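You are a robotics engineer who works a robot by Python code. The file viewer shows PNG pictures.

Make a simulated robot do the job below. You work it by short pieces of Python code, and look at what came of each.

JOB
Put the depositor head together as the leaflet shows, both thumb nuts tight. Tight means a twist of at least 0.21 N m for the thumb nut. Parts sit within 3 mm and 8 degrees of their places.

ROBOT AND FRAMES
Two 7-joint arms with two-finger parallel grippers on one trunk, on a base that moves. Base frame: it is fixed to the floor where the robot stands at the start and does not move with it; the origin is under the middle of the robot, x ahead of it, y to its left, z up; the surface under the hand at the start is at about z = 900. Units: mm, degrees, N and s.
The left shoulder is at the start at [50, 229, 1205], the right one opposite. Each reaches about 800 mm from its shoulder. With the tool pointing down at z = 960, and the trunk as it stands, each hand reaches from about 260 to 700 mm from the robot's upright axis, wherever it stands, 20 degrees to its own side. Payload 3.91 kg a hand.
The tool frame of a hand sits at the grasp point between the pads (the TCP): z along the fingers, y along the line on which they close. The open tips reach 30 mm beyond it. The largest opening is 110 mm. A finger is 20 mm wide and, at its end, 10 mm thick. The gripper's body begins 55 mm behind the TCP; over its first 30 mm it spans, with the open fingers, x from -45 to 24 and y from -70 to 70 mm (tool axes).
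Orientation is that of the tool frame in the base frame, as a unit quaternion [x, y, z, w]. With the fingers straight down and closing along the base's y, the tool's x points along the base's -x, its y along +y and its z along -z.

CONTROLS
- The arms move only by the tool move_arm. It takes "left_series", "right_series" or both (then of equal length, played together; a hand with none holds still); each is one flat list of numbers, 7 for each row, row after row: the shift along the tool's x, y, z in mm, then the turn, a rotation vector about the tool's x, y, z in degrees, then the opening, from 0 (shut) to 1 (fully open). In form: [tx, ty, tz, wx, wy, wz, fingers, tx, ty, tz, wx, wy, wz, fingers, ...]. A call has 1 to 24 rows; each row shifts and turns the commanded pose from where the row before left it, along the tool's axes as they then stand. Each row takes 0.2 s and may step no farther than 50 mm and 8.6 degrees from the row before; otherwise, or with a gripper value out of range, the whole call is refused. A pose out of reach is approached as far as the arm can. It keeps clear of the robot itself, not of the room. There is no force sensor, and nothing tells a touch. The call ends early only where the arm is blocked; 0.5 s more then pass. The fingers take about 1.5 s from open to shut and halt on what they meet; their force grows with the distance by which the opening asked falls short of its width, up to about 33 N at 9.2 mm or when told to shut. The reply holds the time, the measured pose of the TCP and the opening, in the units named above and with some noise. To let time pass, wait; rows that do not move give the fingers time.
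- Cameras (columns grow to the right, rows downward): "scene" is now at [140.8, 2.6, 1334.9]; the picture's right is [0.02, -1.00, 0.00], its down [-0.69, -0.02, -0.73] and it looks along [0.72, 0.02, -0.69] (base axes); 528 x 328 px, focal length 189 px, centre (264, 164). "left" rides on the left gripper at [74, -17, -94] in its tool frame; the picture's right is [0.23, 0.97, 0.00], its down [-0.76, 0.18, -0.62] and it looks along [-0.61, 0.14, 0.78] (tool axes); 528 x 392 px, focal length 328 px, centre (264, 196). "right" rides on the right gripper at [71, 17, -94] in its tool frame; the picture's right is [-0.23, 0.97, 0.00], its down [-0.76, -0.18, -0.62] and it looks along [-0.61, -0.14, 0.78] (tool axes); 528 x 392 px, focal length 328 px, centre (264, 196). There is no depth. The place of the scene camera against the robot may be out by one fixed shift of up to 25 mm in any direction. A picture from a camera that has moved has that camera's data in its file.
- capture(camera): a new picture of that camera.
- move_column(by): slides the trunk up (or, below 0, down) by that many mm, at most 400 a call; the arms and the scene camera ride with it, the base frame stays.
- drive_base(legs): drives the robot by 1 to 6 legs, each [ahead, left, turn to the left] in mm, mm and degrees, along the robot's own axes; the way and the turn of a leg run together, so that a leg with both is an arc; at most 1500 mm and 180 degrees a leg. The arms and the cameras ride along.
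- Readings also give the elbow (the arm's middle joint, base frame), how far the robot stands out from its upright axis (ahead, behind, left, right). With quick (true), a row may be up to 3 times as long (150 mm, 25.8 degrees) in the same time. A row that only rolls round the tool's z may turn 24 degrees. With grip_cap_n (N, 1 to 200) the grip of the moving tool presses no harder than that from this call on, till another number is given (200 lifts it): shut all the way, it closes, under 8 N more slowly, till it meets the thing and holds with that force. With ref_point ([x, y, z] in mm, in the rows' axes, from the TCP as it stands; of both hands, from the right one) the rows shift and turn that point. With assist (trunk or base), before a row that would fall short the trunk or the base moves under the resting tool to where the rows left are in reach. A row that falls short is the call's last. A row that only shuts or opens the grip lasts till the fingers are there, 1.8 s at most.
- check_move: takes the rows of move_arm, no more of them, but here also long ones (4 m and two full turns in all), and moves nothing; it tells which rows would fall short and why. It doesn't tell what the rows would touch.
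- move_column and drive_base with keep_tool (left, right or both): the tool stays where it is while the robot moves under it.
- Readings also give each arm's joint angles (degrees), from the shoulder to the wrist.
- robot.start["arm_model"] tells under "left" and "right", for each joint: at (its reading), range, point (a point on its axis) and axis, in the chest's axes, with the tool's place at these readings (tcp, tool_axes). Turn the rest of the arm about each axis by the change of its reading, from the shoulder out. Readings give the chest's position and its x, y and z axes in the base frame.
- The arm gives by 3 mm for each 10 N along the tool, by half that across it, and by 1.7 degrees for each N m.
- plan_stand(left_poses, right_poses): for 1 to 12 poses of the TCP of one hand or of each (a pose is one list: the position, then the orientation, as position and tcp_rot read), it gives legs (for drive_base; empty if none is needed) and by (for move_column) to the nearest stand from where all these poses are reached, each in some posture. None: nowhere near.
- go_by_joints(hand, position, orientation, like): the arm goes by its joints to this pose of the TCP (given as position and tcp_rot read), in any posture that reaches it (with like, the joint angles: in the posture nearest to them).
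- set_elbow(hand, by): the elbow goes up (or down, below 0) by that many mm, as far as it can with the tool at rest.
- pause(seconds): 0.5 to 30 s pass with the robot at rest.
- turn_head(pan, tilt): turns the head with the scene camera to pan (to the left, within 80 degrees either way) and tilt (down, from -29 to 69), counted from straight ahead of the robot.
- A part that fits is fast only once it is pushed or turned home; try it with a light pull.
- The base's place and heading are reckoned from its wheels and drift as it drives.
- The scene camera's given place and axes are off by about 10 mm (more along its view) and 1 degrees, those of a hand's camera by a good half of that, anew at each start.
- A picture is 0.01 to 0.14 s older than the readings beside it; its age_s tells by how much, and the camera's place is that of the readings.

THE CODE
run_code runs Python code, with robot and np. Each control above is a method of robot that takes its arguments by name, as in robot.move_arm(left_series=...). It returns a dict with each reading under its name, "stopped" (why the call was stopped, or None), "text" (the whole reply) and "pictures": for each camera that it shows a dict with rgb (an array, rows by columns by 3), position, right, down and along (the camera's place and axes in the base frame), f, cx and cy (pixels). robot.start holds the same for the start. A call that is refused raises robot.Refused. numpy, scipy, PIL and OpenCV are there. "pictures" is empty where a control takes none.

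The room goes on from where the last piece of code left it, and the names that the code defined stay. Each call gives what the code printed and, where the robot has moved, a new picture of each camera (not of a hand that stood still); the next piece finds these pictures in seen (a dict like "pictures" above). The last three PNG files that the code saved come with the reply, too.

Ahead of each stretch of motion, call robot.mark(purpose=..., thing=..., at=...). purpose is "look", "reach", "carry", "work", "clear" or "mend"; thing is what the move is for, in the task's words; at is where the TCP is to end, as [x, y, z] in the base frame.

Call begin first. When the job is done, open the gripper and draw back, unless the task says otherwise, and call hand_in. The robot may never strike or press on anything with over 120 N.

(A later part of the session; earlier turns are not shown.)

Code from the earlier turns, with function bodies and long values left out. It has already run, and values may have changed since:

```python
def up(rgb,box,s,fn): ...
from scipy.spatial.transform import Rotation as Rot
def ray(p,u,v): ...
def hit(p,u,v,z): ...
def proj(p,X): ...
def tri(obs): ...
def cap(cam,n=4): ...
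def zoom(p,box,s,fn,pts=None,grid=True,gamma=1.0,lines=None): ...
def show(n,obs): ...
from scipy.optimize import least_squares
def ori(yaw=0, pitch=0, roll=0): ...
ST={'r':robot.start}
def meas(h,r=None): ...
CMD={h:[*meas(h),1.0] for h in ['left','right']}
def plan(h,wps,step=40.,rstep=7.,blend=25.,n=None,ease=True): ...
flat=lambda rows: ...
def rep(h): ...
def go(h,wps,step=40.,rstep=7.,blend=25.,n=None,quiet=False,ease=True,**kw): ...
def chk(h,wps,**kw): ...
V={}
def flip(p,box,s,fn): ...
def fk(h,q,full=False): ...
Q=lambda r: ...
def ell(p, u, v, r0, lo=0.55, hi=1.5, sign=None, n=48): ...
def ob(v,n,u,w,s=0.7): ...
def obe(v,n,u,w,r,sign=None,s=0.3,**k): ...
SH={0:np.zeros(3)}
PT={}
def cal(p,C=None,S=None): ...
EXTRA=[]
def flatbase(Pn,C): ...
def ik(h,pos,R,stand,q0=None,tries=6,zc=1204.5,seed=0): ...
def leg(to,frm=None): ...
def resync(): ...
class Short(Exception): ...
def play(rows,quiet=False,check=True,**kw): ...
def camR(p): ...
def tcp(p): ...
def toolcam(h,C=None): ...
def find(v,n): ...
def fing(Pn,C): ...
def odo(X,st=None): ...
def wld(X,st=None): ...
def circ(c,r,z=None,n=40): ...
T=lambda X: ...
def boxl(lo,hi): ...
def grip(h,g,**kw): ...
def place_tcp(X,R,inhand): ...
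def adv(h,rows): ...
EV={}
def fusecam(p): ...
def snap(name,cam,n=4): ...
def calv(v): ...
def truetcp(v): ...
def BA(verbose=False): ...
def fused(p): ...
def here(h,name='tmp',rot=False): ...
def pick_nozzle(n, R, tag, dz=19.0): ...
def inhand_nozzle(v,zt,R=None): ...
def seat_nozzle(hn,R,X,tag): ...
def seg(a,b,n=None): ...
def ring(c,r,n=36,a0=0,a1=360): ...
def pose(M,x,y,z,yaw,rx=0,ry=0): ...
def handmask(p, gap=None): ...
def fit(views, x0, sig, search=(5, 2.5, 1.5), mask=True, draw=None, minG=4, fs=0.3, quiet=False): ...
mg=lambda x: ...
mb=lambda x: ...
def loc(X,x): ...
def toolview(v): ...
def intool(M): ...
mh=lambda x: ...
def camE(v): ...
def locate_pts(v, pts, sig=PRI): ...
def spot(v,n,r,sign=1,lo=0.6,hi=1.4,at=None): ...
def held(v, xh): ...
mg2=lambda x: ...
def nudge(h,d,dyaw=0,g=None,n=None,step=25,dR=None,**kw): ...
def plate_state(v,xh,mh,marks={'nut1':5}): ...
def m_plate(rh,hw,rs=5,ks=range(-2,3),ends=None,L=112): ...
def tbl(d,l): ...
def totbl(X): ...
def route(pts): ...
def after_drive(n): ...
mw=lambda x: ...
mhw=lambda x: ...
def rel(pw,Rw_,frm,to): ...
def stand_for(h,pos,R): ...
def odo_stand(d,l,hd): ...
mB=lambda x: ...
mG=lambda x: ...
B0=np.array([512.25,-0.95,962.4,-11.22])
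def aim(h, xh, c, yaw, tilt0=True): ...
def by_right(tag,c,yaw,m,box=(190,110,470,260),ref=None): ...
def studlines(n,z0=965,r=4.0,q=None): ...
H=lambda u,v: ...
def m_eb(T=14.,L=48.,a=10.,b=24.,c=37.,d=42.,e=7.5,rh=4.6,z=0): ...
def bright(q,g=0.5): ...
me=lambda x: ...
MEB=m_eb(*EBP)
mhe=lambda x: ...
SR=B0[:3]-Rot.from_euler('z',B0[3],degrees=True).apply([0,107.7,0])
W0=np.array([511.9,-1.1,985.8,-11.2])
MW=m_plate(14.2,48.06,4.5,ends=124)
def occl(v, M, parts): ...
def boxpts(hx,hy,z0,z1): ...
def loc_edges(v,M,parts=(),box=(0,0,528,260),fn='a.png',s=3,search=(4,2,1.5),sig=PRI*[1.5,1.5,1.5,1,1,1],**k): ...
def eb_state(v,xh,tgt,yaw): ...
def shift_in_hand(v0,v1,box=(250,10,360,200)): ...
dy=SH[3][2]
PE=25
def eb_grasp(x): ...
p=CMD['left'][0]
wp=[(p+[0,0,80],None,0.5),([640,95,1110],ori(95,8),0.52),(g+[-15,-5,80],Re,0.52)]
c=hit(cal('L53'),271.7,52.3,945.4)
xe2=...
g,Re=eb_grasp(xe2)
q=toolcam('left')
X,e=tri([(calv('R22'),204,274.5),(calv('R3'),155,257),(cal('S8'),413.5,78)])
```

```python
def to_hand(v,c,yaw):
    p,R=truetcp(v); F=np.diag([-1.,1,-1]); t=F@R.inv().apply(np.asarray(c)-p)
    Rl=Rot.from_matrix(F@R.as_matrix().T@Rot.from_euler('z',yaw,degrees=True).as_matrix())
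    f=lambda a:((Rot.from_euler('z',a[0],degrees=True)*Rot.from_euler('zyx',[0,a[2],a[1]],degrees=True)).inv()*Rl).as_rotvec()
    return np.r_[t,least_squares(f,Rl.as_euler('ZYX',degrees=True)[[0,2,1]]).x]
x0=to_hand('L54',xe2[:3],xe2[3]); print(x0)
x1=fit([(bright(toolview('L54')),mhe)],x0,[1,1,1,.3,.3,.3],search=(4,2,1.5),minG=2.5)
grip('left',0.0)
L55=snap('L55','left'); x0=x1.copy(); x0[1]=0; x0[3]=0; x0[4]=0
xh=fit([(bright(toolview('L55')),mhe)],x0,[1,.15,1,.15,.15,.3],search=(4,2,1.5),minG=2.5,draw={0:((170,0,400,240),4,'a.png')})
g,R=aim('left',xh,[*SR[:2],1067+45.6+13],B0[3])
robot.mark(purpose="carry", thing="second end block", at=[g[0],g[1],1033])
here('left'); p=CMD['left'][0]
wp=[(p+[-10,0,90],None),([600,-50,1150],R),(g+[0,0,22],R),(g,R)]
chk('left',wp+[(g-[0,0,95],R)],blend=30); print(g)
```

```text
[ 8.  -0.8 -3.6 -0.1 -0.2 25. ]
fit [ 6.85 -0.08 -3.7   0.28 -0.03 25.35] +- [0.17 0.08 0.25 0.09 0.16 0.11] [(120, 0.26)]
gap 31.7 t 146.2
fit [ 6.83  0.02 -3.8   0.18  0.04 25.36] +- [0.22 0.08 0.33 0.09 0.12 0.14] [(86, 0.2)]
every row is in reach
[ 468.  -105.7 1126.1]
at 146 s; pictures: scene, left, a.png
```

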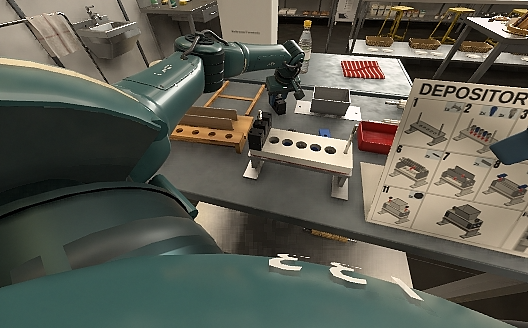

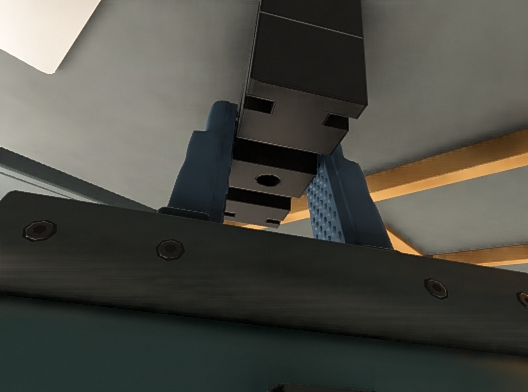

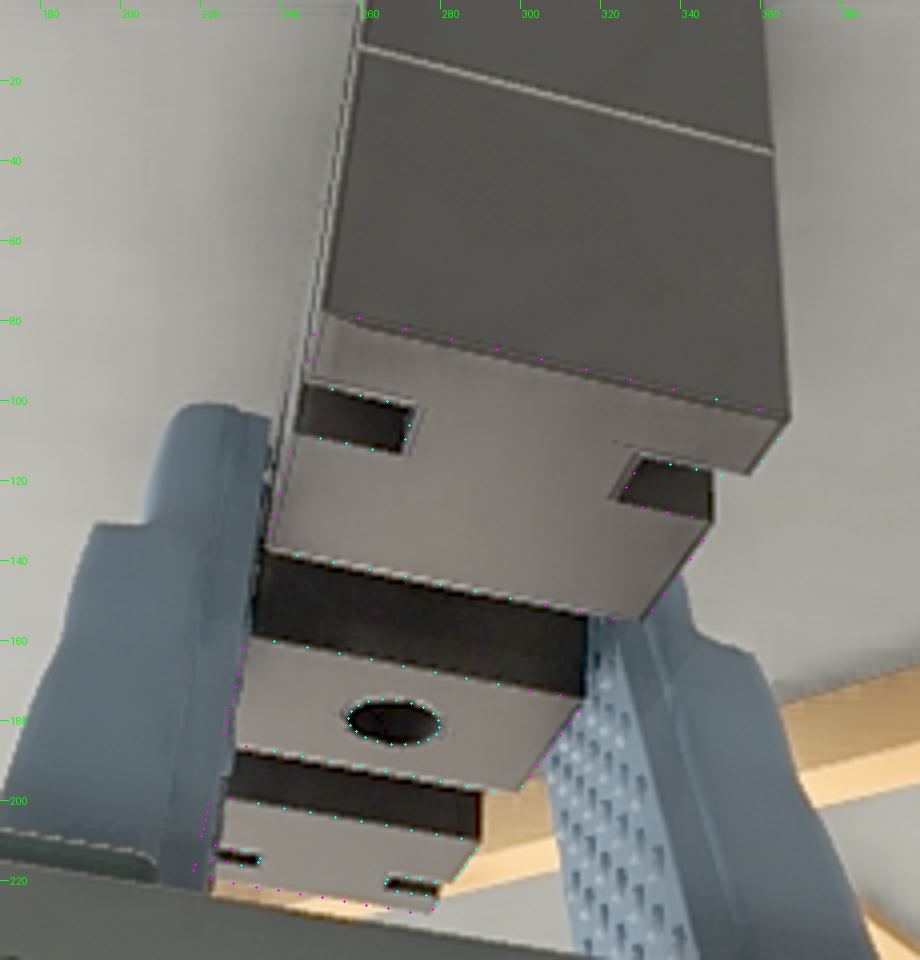

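```python
xh=np.array([7.1,0.05,-3.75,0.1,0.0,25.25]); g,R=aim('left',xh,[*SR[:2],1067+45.6+13],B0[3])
wp=[(p+[-10,0,90],None),([600,-60,1150],R),(g+[0,3,22],R),(g,R)]
go('left',wp,blend=30,step=35)
L56=snap('L56','left'); R30=snap('R30','right')
def eb_state2(v,xh,tgt,yaw,marks):
    # edges of the white plate plus known spots
    M=occl(v,pose(MW,*W0),[intool(pose(boxpts(50.5,16.3,0,-45.5),*xh))])
    pts={n:spot(v,n,r) for n,r in marks.items()}; locate_pts(v,pts)
    c,Rp=held(v,xh); e=Rp.as_euler('ZYX',degrees=True); b=c+Rp.apply([0,0,-45.6])
    with np.printoptions(precision=2): print('by spots: underside off',b[:2]-tgt[:2],'z',round(b[2],1),'yaw err',round((e[0]-yaw+180)%360-180,2),'tilt',e[1:])
    zoom(calv(v),(0,0,528,260),3,'a.png',pts=list(M[::2,0])+[PT[n] for n in marks],gamma=.7)
    return b[:2]-tgt[:2],b[2],(e[0]-yaw+180)%360-180
print([ (n,proj(cal('L56'),PT[n])) for n in ['nut1','cap2','hopC2','sRtop']])
d,z,dyaw=eb_state2('L56',xh,SR,B0[3],{'nut1':2.8})
c,Rp=held('L56',xh); B=boxl([-50,-16,-45.6],[50,16,0])
zoom(cal('R30'),(170,80,400,280),6,'b.png',gamma=0.6,lines=[c+Rp.apply(l) for l in B],pts=[PT['sRtop']])
```

```text
left at [ 468.8 -106.6 1126.7] err [ 1.  -0.9  0.7] rot err [ 0.1 -0.1  0.2] gap 31.6 J [108.3, 35.3, -93.3, 111.4, -98.4, 96.0, -80.5] elb [489.4, 192.0, 1281.9] t 149.8
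[('nut1', array([389.9,  96.5])), ('cap2', array([294.9,  78.1])), ('hopC2', array([348.2, 152.4])), ('sRtop', array([282.2,  69.2]))]
L56 nut1 pred [389.9  96.5] got [388.68, 98.36] [3.9 2.3] 0.08
view error L56 [ 0.5  -0.87 -0.44  0.09  0.06 -0.02] res [ 0.2  -0.35]
by spots: underside off [ 0.59 -0.43] z 1079.8 yaw err 0.23 tilt [0.04 0.09]
at 150 s; pictures: scene, left, a.png, b.png
```

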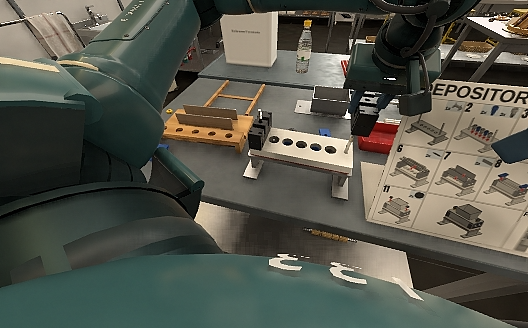

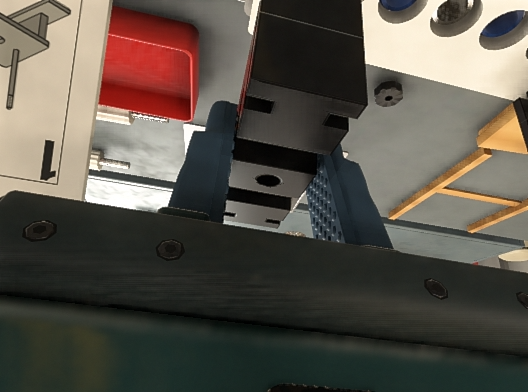

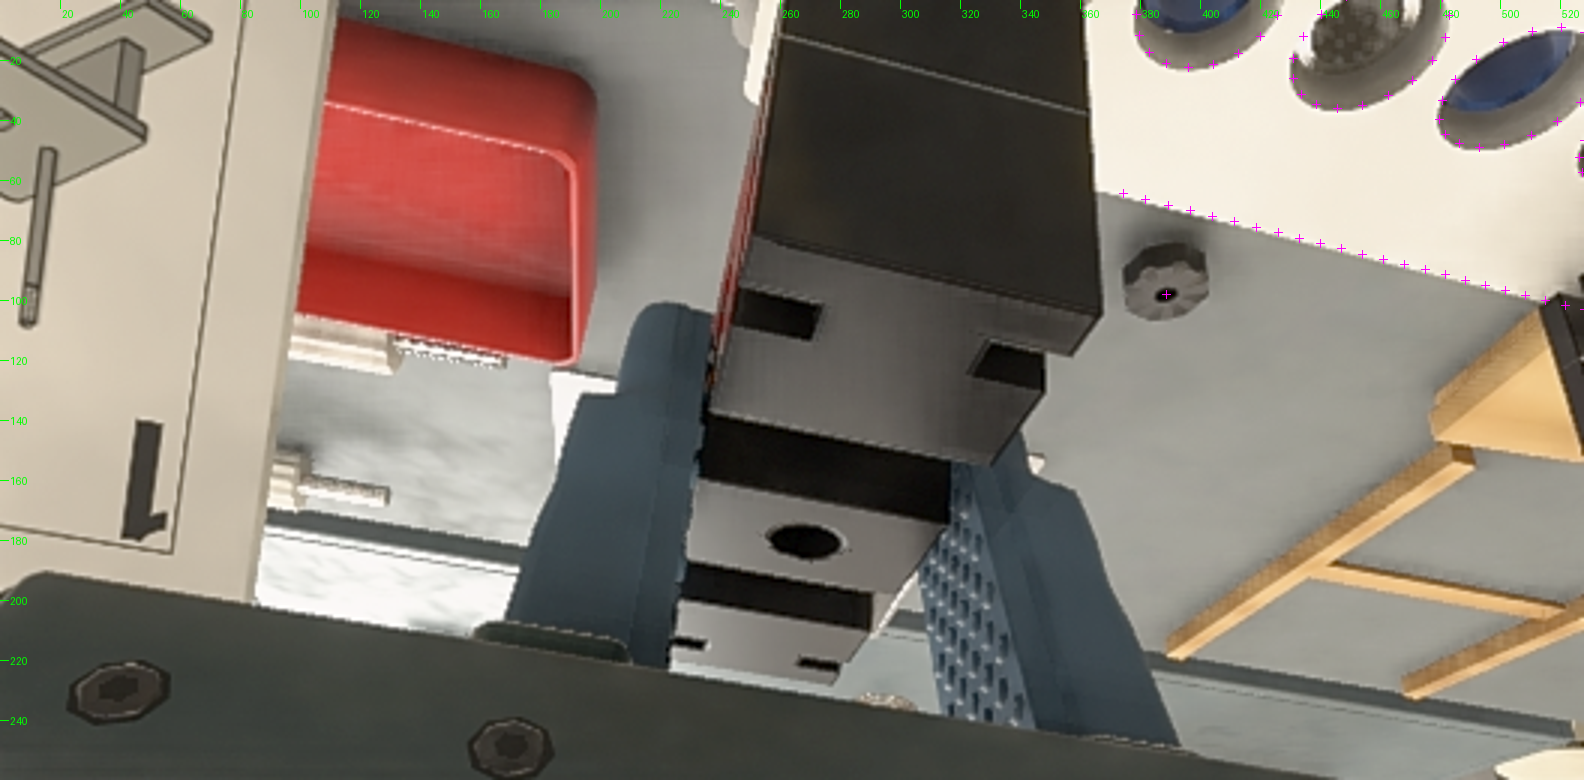

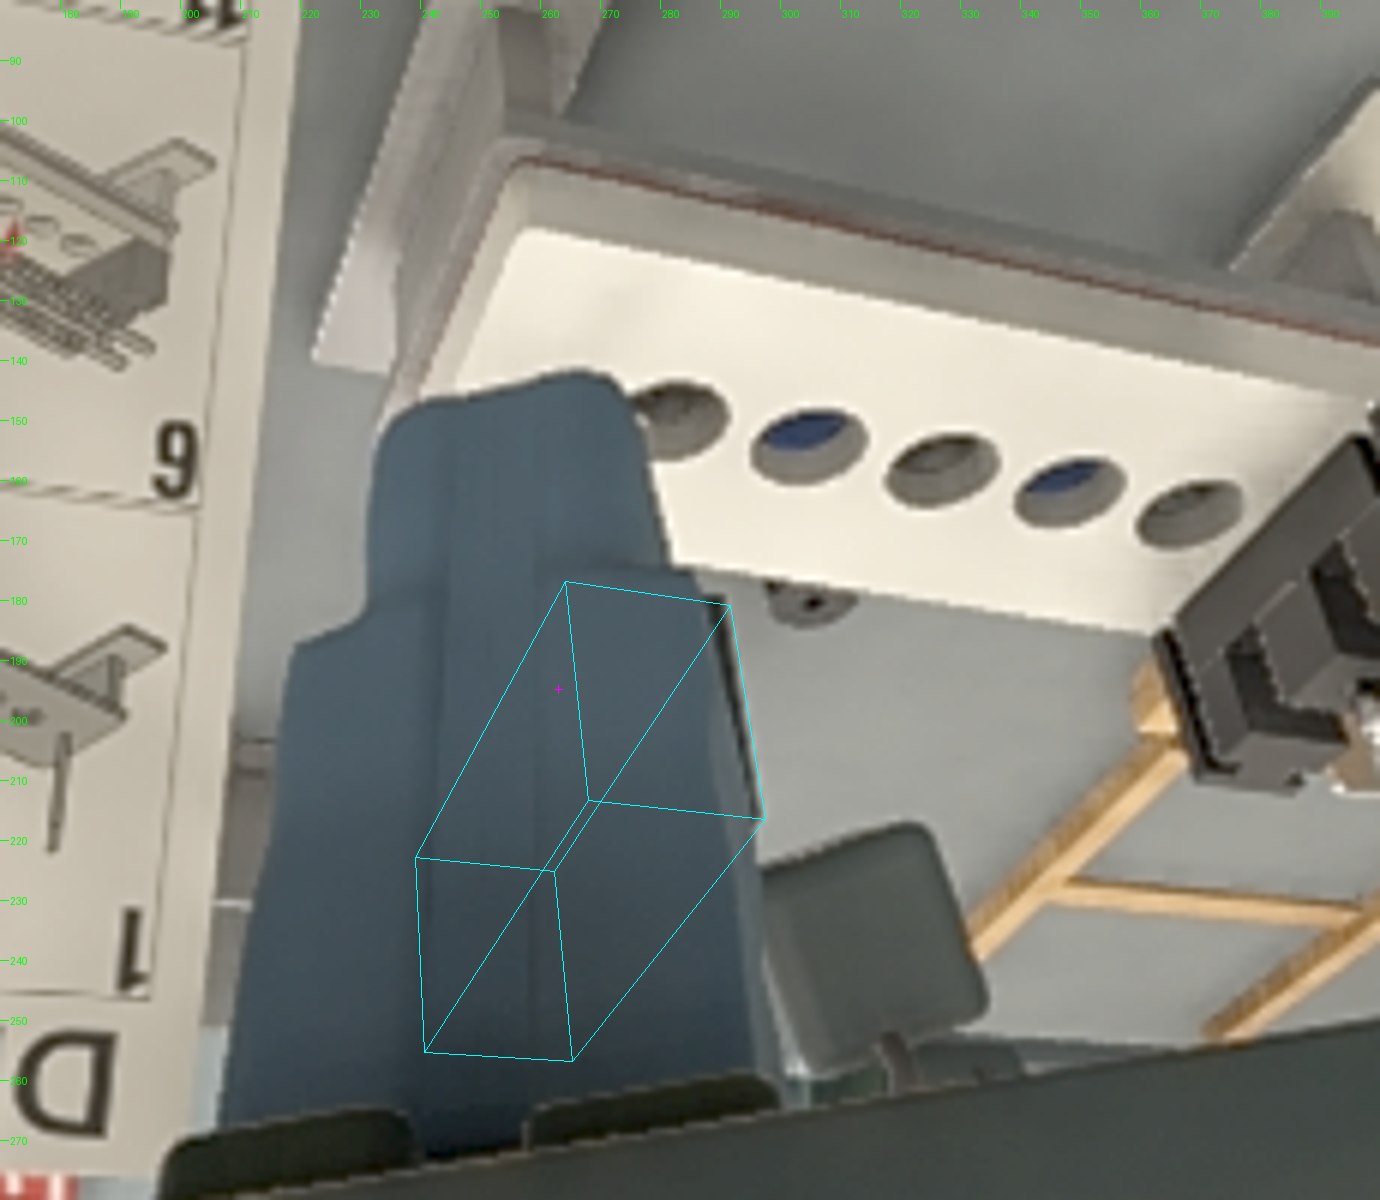

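```python
NUT=ring(PT['nut1'],3.5,24)
def eb_state3(v,xh,tgt,yaw):
    loc_edges(v,np.concatenate([pose(MW,*W0),NUT,NUT]),[intool(pose(boxpts(50.5,16.3,0,-45.5),*xh))],box=(330,0,528,150),s=6)
    c,Rp=held(v,xh); e=Rp.as_euler('ZYX',degrees=True); b=c+Rp.apply([0,0,-45.6])
    with np.printoptions(precision=2): print('underside off',b[:2]-tgt[:2],'z',round(b[2],1),'yaw err',round((e[0]-yaw+180)%360-180,2),'tilt',e[1:])
    return b[:2]-tgt[:2],b[2],(e[0]-yaw+180)%360-180
d,z,dyaw=eb_state3('L56',xh,SR,B0[3])
nudge('left',[-0.7*d[0],-0.7*d[1],1070-z],-0.1,n=3)
L57=snap('L57','left'); d,z,dyaw=eb_state3('L57',xh,SR,B0[3]); print(shift_in_hand('L55','L57',(245,120,310,215)))
```

```text
fit [ 1.13 -1.87 -0.47  0.02  0.03 -0.01] +- [0.26 0.26 0.31 0.04 0.04 0.05] [(161, 0.18)]
underside off [0.24 0.04] z 1079.0 yaw err 0.21 tilt [-0.03  0.09]
fit [ 1.25 -1.23 -1.18 -0.03 -0.    0.03] +- [0.24 0.25 0.28 0.04 0.04 0.05] [(174, 0.11)]
underside off [ 0.11 -0.31] z 1069.8 yaw err 0.24 tilt [-0.01  0.09]
((0.14093666665799987, -0.01756509385663918), 0.845957051479706)
at 151 s; pictures: scene, left, a.png
```

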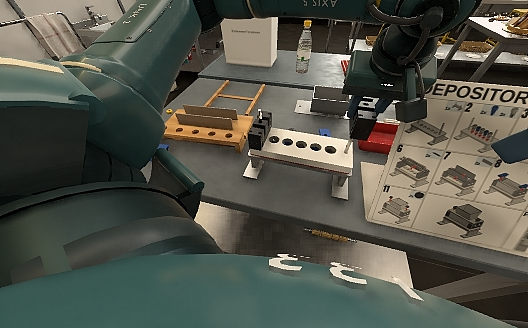

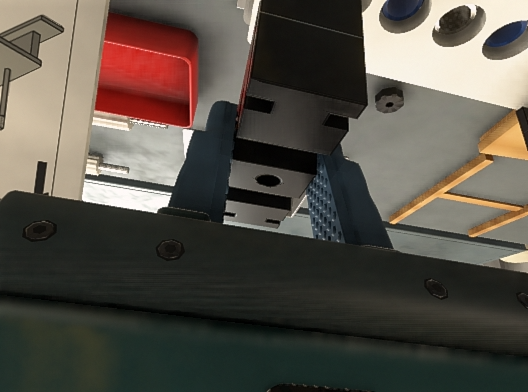

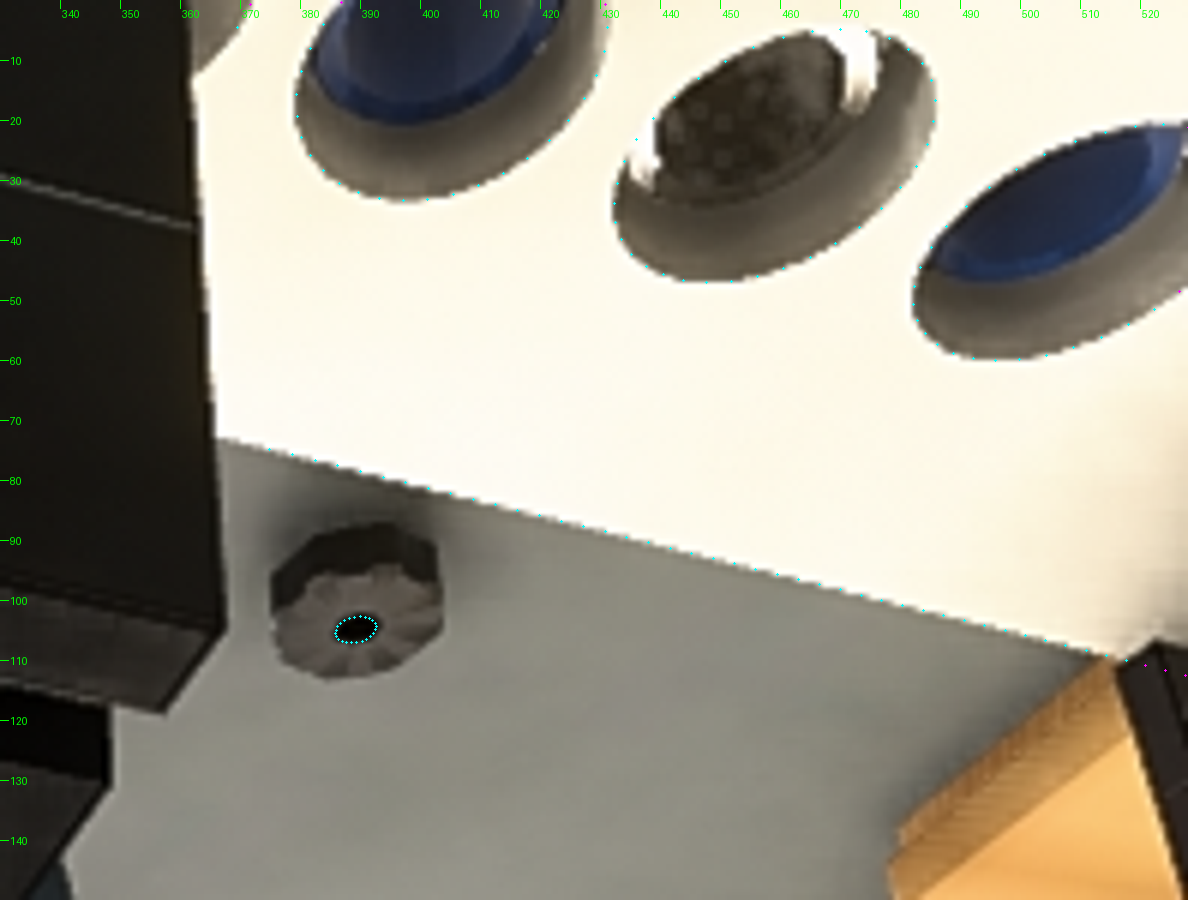

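```python
nudge('left',[0,0.2,-10],-0.1,n=4)
L58=snap('L58','left'); d,z,dyaw=eb_state3('L58',xh,SR,B0[3]); print(shift_in_hand('L57','L58',(245,120,310,215)))
```

```text
fit [ 1.19 -2.43 -1.17  0.01  0.06 -0.01] +- [0.2  0.23 0.25 0.04 0.04 0.04] [(182, 0.14)]
underside off [-0.24  0.08] z 1060.4 yaw err -0.25 tilt [-0.13  0.02]
((-0.11789752979225909, -0.0757970482929693), 0.8372798055686332)
at 152 s; pictures: scene, left, a.png
```

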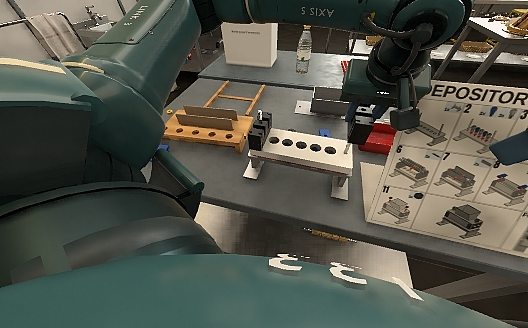

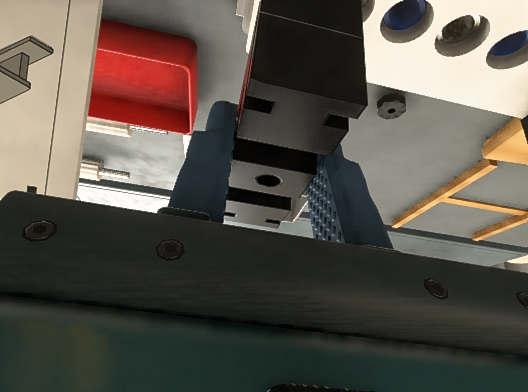

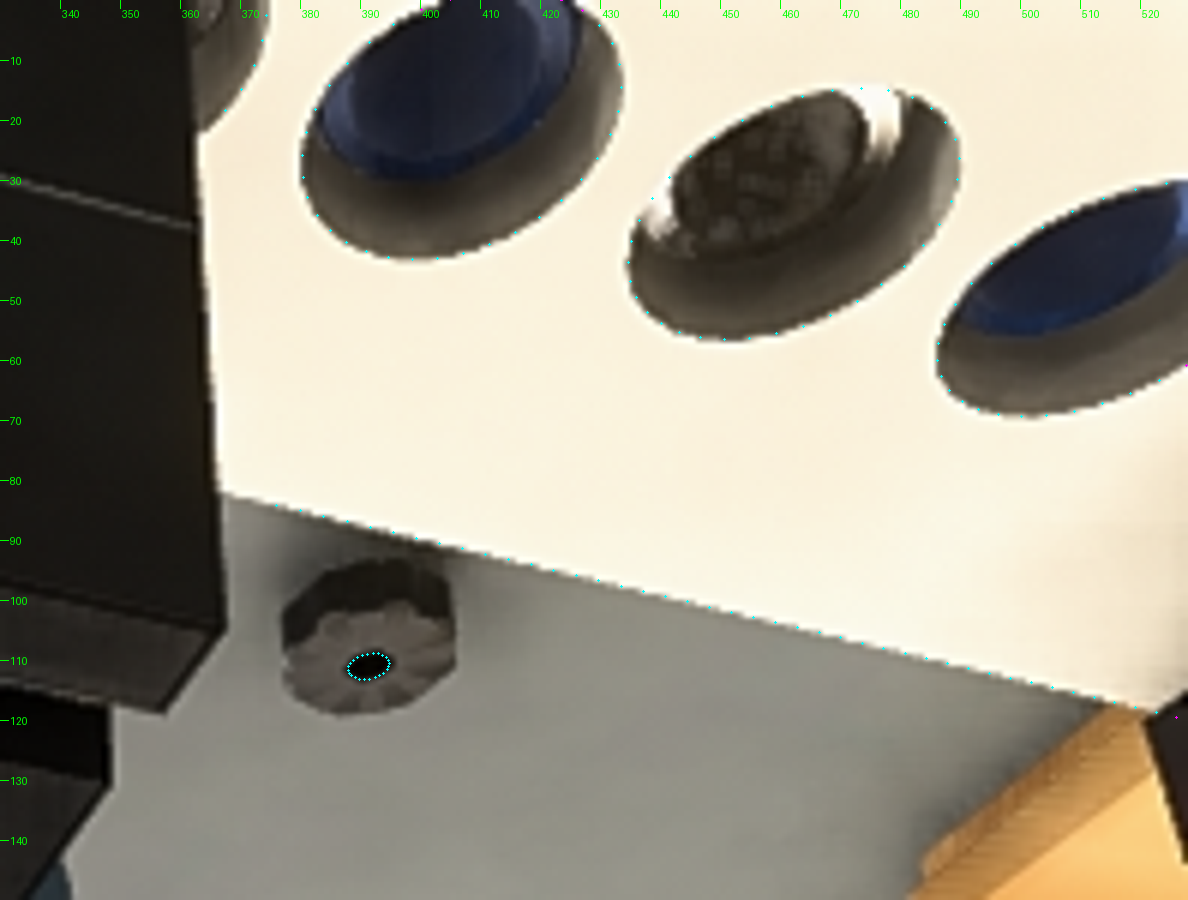

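```python
p,R,_=CMD['left']; R2=Rot.from_euler('z',0.1,degrees=True)*R
go('left',[(p+[0.2,0,-20],R2),(p+[0.2,0,-73.5],R2)],step=16,quiet=True)
L59=snap('L59','left'); 
loc_edges('L59',pose(MW,*W0),[intool(pose(boxpts(50.5,16.3,0,-45.5),*xh))])
c,Rp=held('L59',xh); print(c+Rp.apply([0,0,-45.6])-SR+[0,0,962.4],Rp.as_euler('ZYX',degrees=True),shift_in_hand('L57','L59',(245,80,350,150)))
```

```text
fit [ 1.49 -1.56 -1.51  0.04  0.06 -0.02] +- [0.18 0.19 0.16 0.05 0.05 0.04] [(148, 0.17)]
[ -0.8  -0.6 988.9] [-11.5  -0.    0.1] ((-0.07537805361398853, 0.08837565884902432), 0.9028849510989562)
at 153 s; pictures: scene, left, a.png
```

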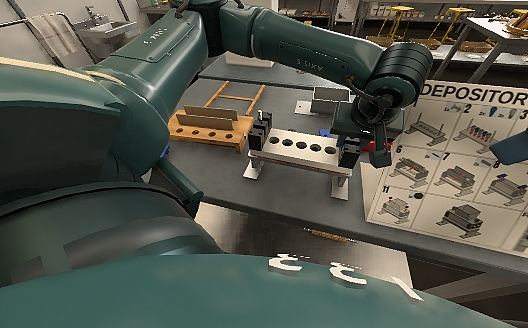

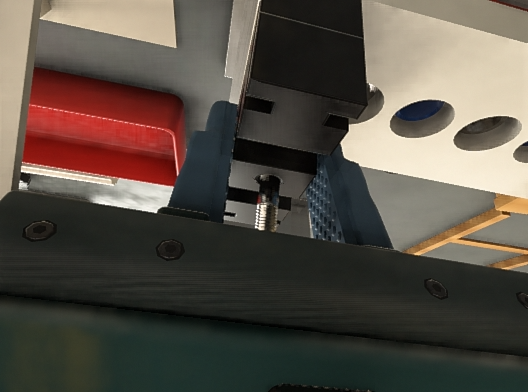

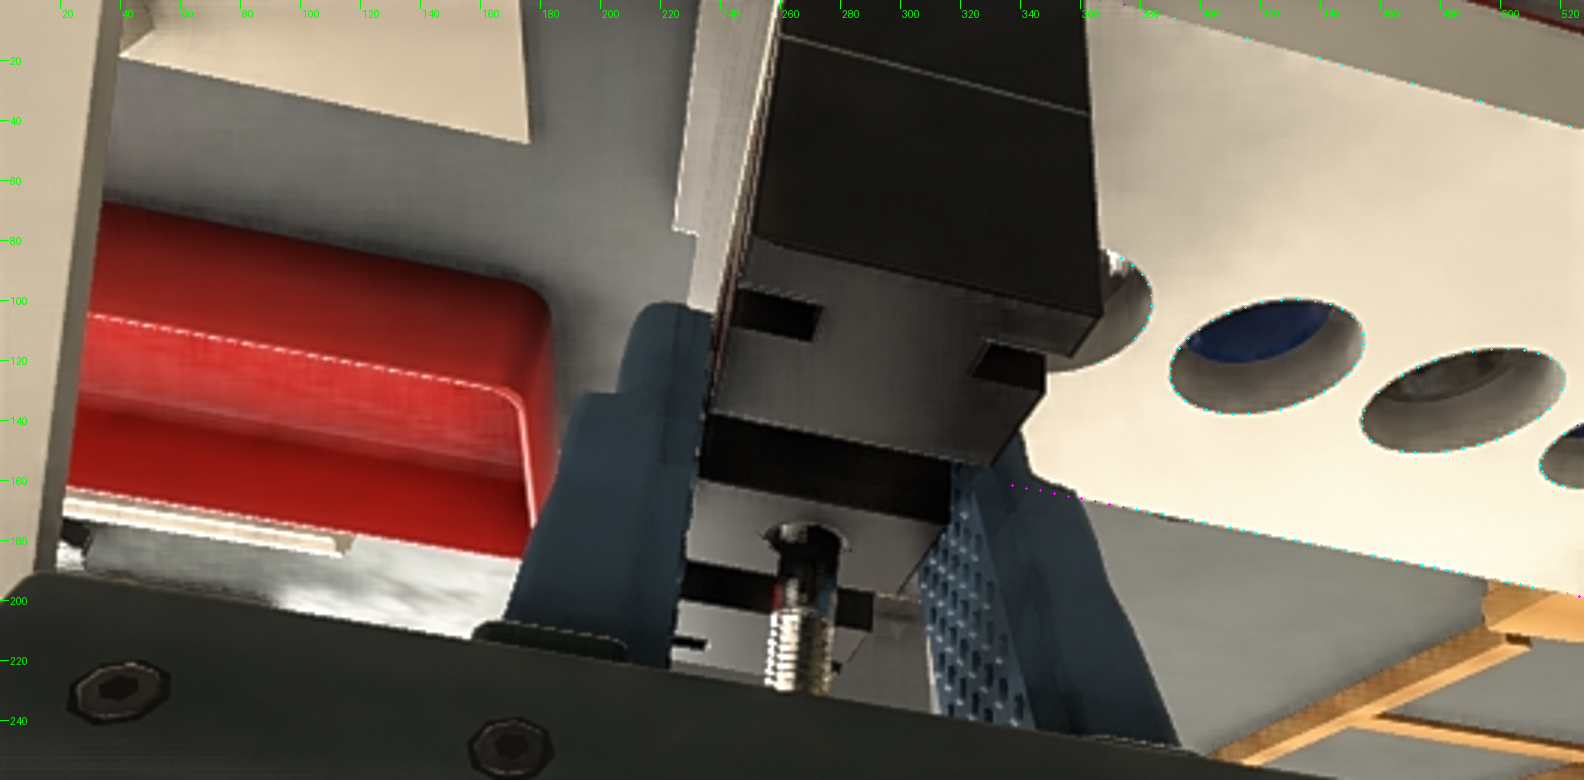

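```python
nudge('left',[0.3,0.3,-1.5],0.25,n=1)
robot.mark(purpose="clear", thing="second end block", at=[430,10,1200])
grip('left',0.44)
L60=snap('L60','left'); loc_edges('L60',pose(MW,*W0),[intool(pose(boxpts(50.5,16.3,0,-45.5),*xh))])
EBR=fit([(bright(calv('L60')),lambda x:pose(MEB,*x))],[*SR[:2],1031.8,B0[3]],[1,1,1,2],search=(5,2.5,1.5),minG=2.5); print(EBR-[*SR[:2],1031.8,B0[3]])
here('left'); p=CMD['left'][0]
wp=[(p+[-18,3,75],None,0.44),([420,0,1190],ori(-24,5),0.7)]
chk('left',wp,blend=30)
go('left',wp,blend=30)
L61=snap('L61','left'); R31=snap('R31','right')
zoom(cal('L61'),(0,0,528,260),3,'a.png',gamma=.6)
zoom(cal('R31'),(210,80,450,260),5,'b.png',gamma=.6)
q=cal('S6')
for n,u,v,z in [('box near foot',131,129,900),('box foot2',184,99,900)]: print(n,totbl(hit(q,u,v,z)))
print(tri([(cal('S7'),160,32),(cal('S0'),249,20)]),[totbl(hit(cal('S8'),u,v,900)) for u,v in [(226,63),(272,67),(276,58),(199,74),(224,50),(398,59),(412,88)]])
```

```text
gap 48.6 t 154.3
fit [ 1.21 -1.86 -1.23  0.03  0.05 -0.01] +- [0.18 0.19 0.18 0.05 0.05 0.04] [(143, 0.18)]
fit [ 490.93 -107.11 1034.33  -11.06] +- [0.21 0.05 0.13 0.09] [(86, 0.24)]
[-0.4 -0.5  2.5  0.2]
every row is in reach
left at [ 420.3    1.  1189.6] err [ 0.3  1.  -0.4] rot err [-0.2  0.2 -0.2] gap 77.5 J [113.7, 51.8, -82.1, 118.6, -68.6, 104.8, -96.5] elb [483.1, 287.2, 1291.9] t 156.5
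box near foot [864.9 561.2]
box foot2 [844.9 315.6]
(array([1280.8,  109.3, 1167.3]), [[-3.9, -11.5], [-0.7, 8.2]]) [array([841.5, 561.7]), array([847.2, 290.8]), array([983.1, 300.2]), array([669.1, 640.3]), array([1044.1,  663.3]), array([1128.2, -386.7]), array([ 763.9, -382.9])]
at 156 s; pictures: scene, left, a.png, b.png
```

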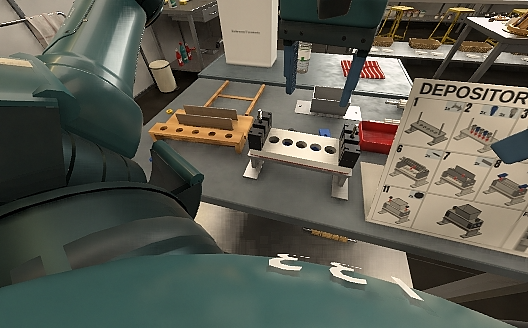

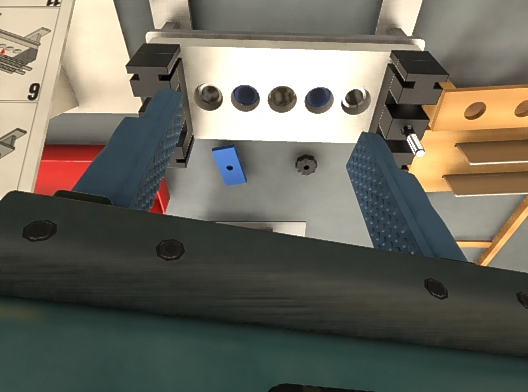

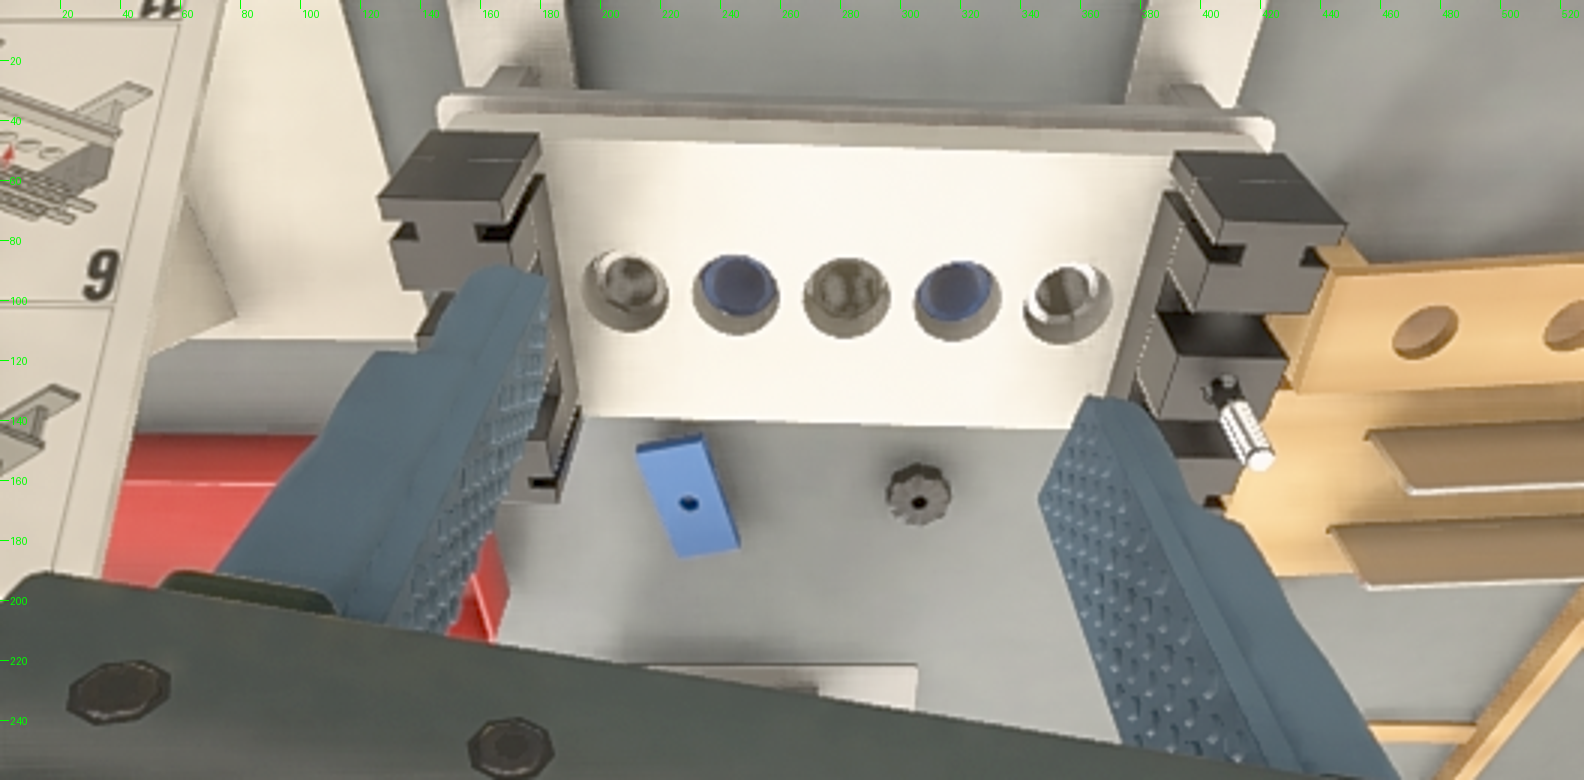

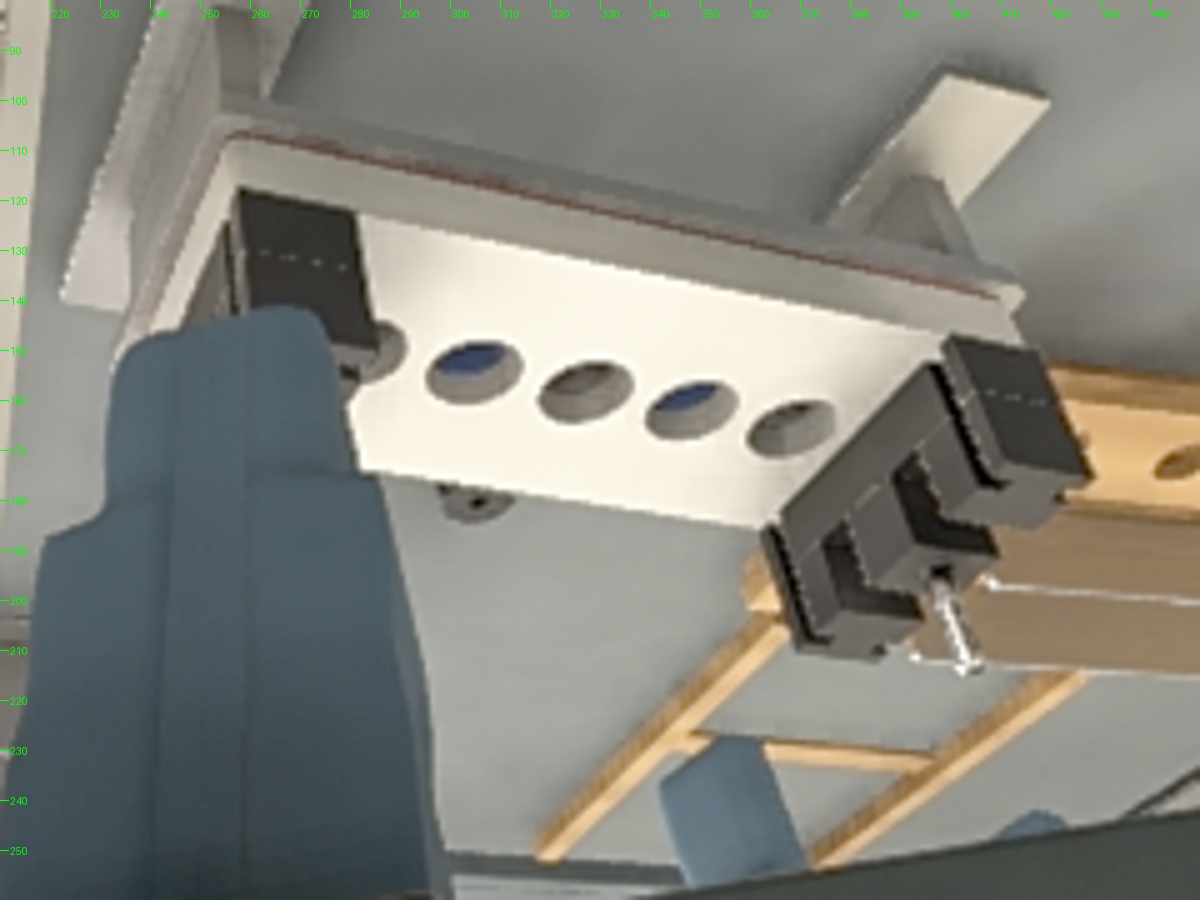

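```python
WH={'w%d'%(k+3):pose(np.array([0,36.*k,0]),*W0) for k in range(-2,3)}
def add_holes(v,hidden=()):
    q=cal(v); p=V[v]; out=[]
    for n,X in WH.items():
        if n in hidden: continue
        M=ring(X,14.2,48); uv=proj(q,M[:,0]); mk=handmask(p)
        if (uv[:,0]<2).any() or (uv[:,0]>525).any() or (uv[:,1]<2).any() or (uv[:,1]>388).any() or mk[uv[:,1].astype(int),uv[:,0].astype(int)].mean()>0.15: continue
        x=fit([(q,lambda x:ring(X+[x[0],x[1],0],x[2],48))],[0,0,14.2],[3,3,.5],search=(4,2,1.5),quiet=True)
        u,w=proj(q,X+[x[0],x[1],0]); ob(v,n,u,w,0.25); out.append((n,np.round(x,1).tolist()))
    print(v,out)
for v,hid in [('L45',()),('L48',('w5','w4')),('L50',('w5',)),('L51',('w5',)),('L52',('w5',)),('L57',('w1',)),('L58',('w1',)),('L59',('w1',)),('L61',()),('R26',()),('R31',('w1',))]: add_holes(v,hid)
for v in ['L45','L57','L58','L61']:
    ob(v,'nut1',*spot(v,'nut1',7 if v=='L45' else 2.8))
ob('L61','cap2',*spot('L61','cap2',3)); ob('L61','sLtop',*ell(V['L61'],420.3,153,3.5,.6,1.4,-1)[0],0.4)
def flatw(Pn,C):
    if 'w1' not in Pn: return [0]
    H=np.array([Pn['w%d'%k] for k in range(1,6)]); B=np.array([Pn['h%d'%k] for k in (1,5)])
    return np.r_[np.ravel(H[:-2]-2*H[1:-1]+H[2:])/0.05,(H[0,2]-H[4,2])/0.1,(np.linalg.norm(H[4]-H[0])-np.linalg.norm(B[1]-B[0]))/0.05,(H[2]-B.mean(0))[:2]/0.5]
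EXTRA.append(flatw)
for n,X in WH.items(): PT[n]=X.copy()
BA(['w1','w3','w5','h1','h3','h5','sLtop','sRtop','nut1','cap2','fLl'])
with np.printoptions(precision=2):
    for v in ['L45','L48','L50','L51','L52','L57','L58','L59','L61','R26']: print(v,EV[v])
```

```text
L45 [('w2', [-1.1, 0.3, 14.4]), ('w3', [-1.0, 0.4, 14.4])]
L48 [('w1', [-1.5, -0.7, 14.2]), ('w2', [-1.5, -0.8, 14.2]), ('w3', [-1.5, -0.9, 14.2])]
L50 [('w1', [-1.7, -2.2, 14.3]), ('w2', [-1.6, -2.1, 14.3]), ('w3', [-1.5, -1.9, 14.3]), ('w4', [-1.4, -1.8, 14.3])]
L51 [('w3', [-0.5, -0.5, 14.2]), ('w4', [-0.5, -0.6, 14.2])]
L52 [('w3', [-0.9, -1.3, 14.2])]
L57 []
L58 [('w3', [3.6, -0.2, 14.4])]
L59 [('w2', [3.3, -1.0, 14.4])]
L61 [('w1', [0.3, -1.7, 14.1]), ('w2', [0.2, -1.6, 14.2]), ('w3', [0.2, -1.5, 14.2]), ('w4', [0.2, -1.4, 14.1]), ('w5', [0.5, -1.3, 14.0])]
R26 [('w3', [1.1, 0.4, 14.0]), ('w4', [1.1, 0.5, 13.9]), ('w5', [1.2, 0.8, 14.0])]
R31 [('w3', [2.0, 1.0, 14.0]), ('w4', [2.0, 1.1, 13.9]), ('w5', [2.2, 1.3, 13.9])]
L45 nut1 pred [ 18.2 107.1] got [19.67, 107.38] [8.8 5.3] 0.09
L57 nut1 pred [390.9 103.8] got [389.61, 104.71] [3.8 2.4] 0.09
L58 nut1 pred [393.4 108.5] got [391.62, 110.93] [4.  2.3] 0.08
L61 nut1 pred [307.2 167.6] got [306.49, 167.64] [2.6 2.1] 0.01
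L61 cap2 pred [229.9 168. ] got [229.76, 167.86] [3.2 2.3] 0.01
left [-3.52  8.32 -0.22 -0.72  0.12  0.12] +- [0.23 0.29 0.37 0.06 0.06 0.05]
right [  0.24  -2.89 -15.63   0.09   0.62   0.42] +- [0.32 0.39 0.55 0.07 0.06 0.07]
stand 1 [-0.3   2.09  0.49] +- [0.48 0.44 0.06]
stand 2 [11.74 -4.39  1.8 ] +- [1.45 1.03 0.17]
stand 3 [13.4   1.64  1.11] +- [0.51 0.48 0.09]
rms 0.303 bad: [(('R4', 'sLtop'), [1.7, 1.1])]
w1 [497.3 -72.5 987.5] +- [0.5 0.5 0.4]
w3 [511.3  -2.  987.5] +- [0.5 0.5 0.4]
w5 [525.3  68.6 987.5] +- [0.5 0.5 0.4]
h1 [497.8 -72.  963.1] +- [0.5 0.4 0.4]
h3 [511.8  -1.4 963.1] +- [0.5 0.4 0.4]
h5 [525.9  69.2 963.1] +- [0.5 0.4 0.4]
sLtop [ 532.8  104.1 1068.4] +- [0.5 0.5 0.4]
sRtop [ 490.8 -106.8 1068.5] +- [0.5 0.5 0.4]
nut1 [658.5  14.3 915.7] +- [0.6 0.5 0.6]
cap2 [638.4 -93.5 919.8] +- [0.8 0.6 1.1]
fLl [461.2 149.2 907.2] +- [0.6 0.6 0.7]
L45 [-0.79 -0.2  -0.25 -0.   -0.01 -0.02]
L48 [ 0.24 -0.13 -0.36  0.01  0.03  0.01]
L50 [-0.31 -0.29  0.08  0.02 -0.02 -0.01]
L51 [ 0.34  0.6  -0.25 -0.03  0.02  0.02]
L52 [ 0.    0.31  0.03 -0.01 -0.    0.01]
L57 [ 0.09  0.02 -0.03 -0.    0.01  0.  ]
L58 [ 0.23 -0.95 -0.5   0.07  0.03 -0.02]
L59 [ 0.7  -0.45 -0.43  0.02  0.04 -0.  ]
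L61 [ 0.21  0.18  0.49 -0.03  0.01  0.02]
R26 [-0.2   0.05  0.06 -0.01 -0.03 -0.  ]
at 156 s; pictures: none, as the robot has not moved
```

```python
B0=np.array([511.85,-1.4,963.1,-11.22]); W0=np.array([511.3,-2.0,987.5,-11.2]); ZS=1068.4
SL=B0[:3]+Rot.from_euler('z',B0[3],degrees=True).apply([0,107.7,0]); SR=B0[:3]-Rot.from_euler('z',B0[3],degrees=True).apply([0,107.7,0])
NUT=ring(PT['nut1'],3.5,24)
EBL=fit([(bright(calv(v)),lambda x:pose(MEB,*x)) for v in ['L52','L61']],[*SL[:2],1033.5,B0[3]],[1,1,1,2],search=(4,2.5,1.5),minG=2.5)
EBR=fit([(bright(calv(v)),lambda x:pose(MEB,*x)) for v in ['L61']],[*SR[:2],1033.5,B0[3]],[1,1,1,2],search=(4,2.5,1.5),minG=2.5)
q=cal('R2')
for n,u,v in [('t3 leg',40,28),('far leg',140,207),('far leg2',168,250),('far leg3',15,267)]: print(n,totbl(hit(q,u,v,0)))
TH=-10.5
def st(d,l,hd): return odo_stand(d,l,hd+TH)
robot.mark(purpose="reach", thing="rollers", at=[*tbl(1500,1120),1190])
legs=route([st(-350,780,-26),st(0,1080,-26),st(1150,1080,-26)]); print(legs)
r=robot.drive_base(legs=legs); ST['r']=r; print(r['stopped']); print(r['text'])
after_drive(4)
r=robot.turn_head(pan=-30,tilt=22); ST['r']=r
S10=snap('S10','scene'); snap('L62','left'); snap('R32','right')
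zoom(S10,(0,0,528,328),3,'a.png',gamma=.7)
```

```text
fit [ 532.54  103.89 1035.17  -11.31] +- [0.04 0.05 0.08 0.09] [(66, 0.36), (94, 0.4)]
fit [ 491.3  -108.73 1033.93  -11.01] +- [0.27 0.28 0.54 0.19] [(50, 0.3)]
t3 leg [  601.  -1165.7]
far leg [ 1757.6 -1230.8]
far leg2 [ 2323.7 -1232.1]
far leg3 [ 2330.3 -2515.1]
[[-356.5751668875032, 692.0427601078787, 0.08532342493074196], [182.96538010770064, 423.11261362318737, 0.0], [1033.493727968702, 504.37539221729907, 0.0]]
None
time: 172.5
left_position: [2118.9, 747.2, 1189.2]
left_tcp_rot: [0.219, 0.975, -0.011, 0.041]
left_finger_gap: 77.5
left_joint angles: [113.7, 51.8, -82.1, 118.5, -68.7, 104.8, -96.5]
left_elbow: [2184.1, 1030.9, 1289.6]
right_position: [1953.8, 602.1, 1220.9]
right_tcp_rot: [-0.155, 0.976, 0.026, 0.154]
right_finger_gap: 0.0
right_joint angles: [122.3, 29.5, -82.8, 117.1, -64.3, 81.8, -145.1]
right_elbow: [1705.7, 361.0, 1358.0]
trunk travel left (down, up): [-423.0, 80.0]
robot x, y, heading: [1712.3, 820.4, -38.8]
stands out: [405.0, 295.0, 522.0, 424.0]
chest position: [1711.9, 820.0, 1203.9]
chest axes: [[0.7808, -0.6247, -0.0001], [0.6247, 0.7808, 0.0003], [-0.0001, -0.0003, 1.0]]
head pan, tilt: [42.0, 47.9]
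at 174 s; pictures: scene, right, left, a.png
```

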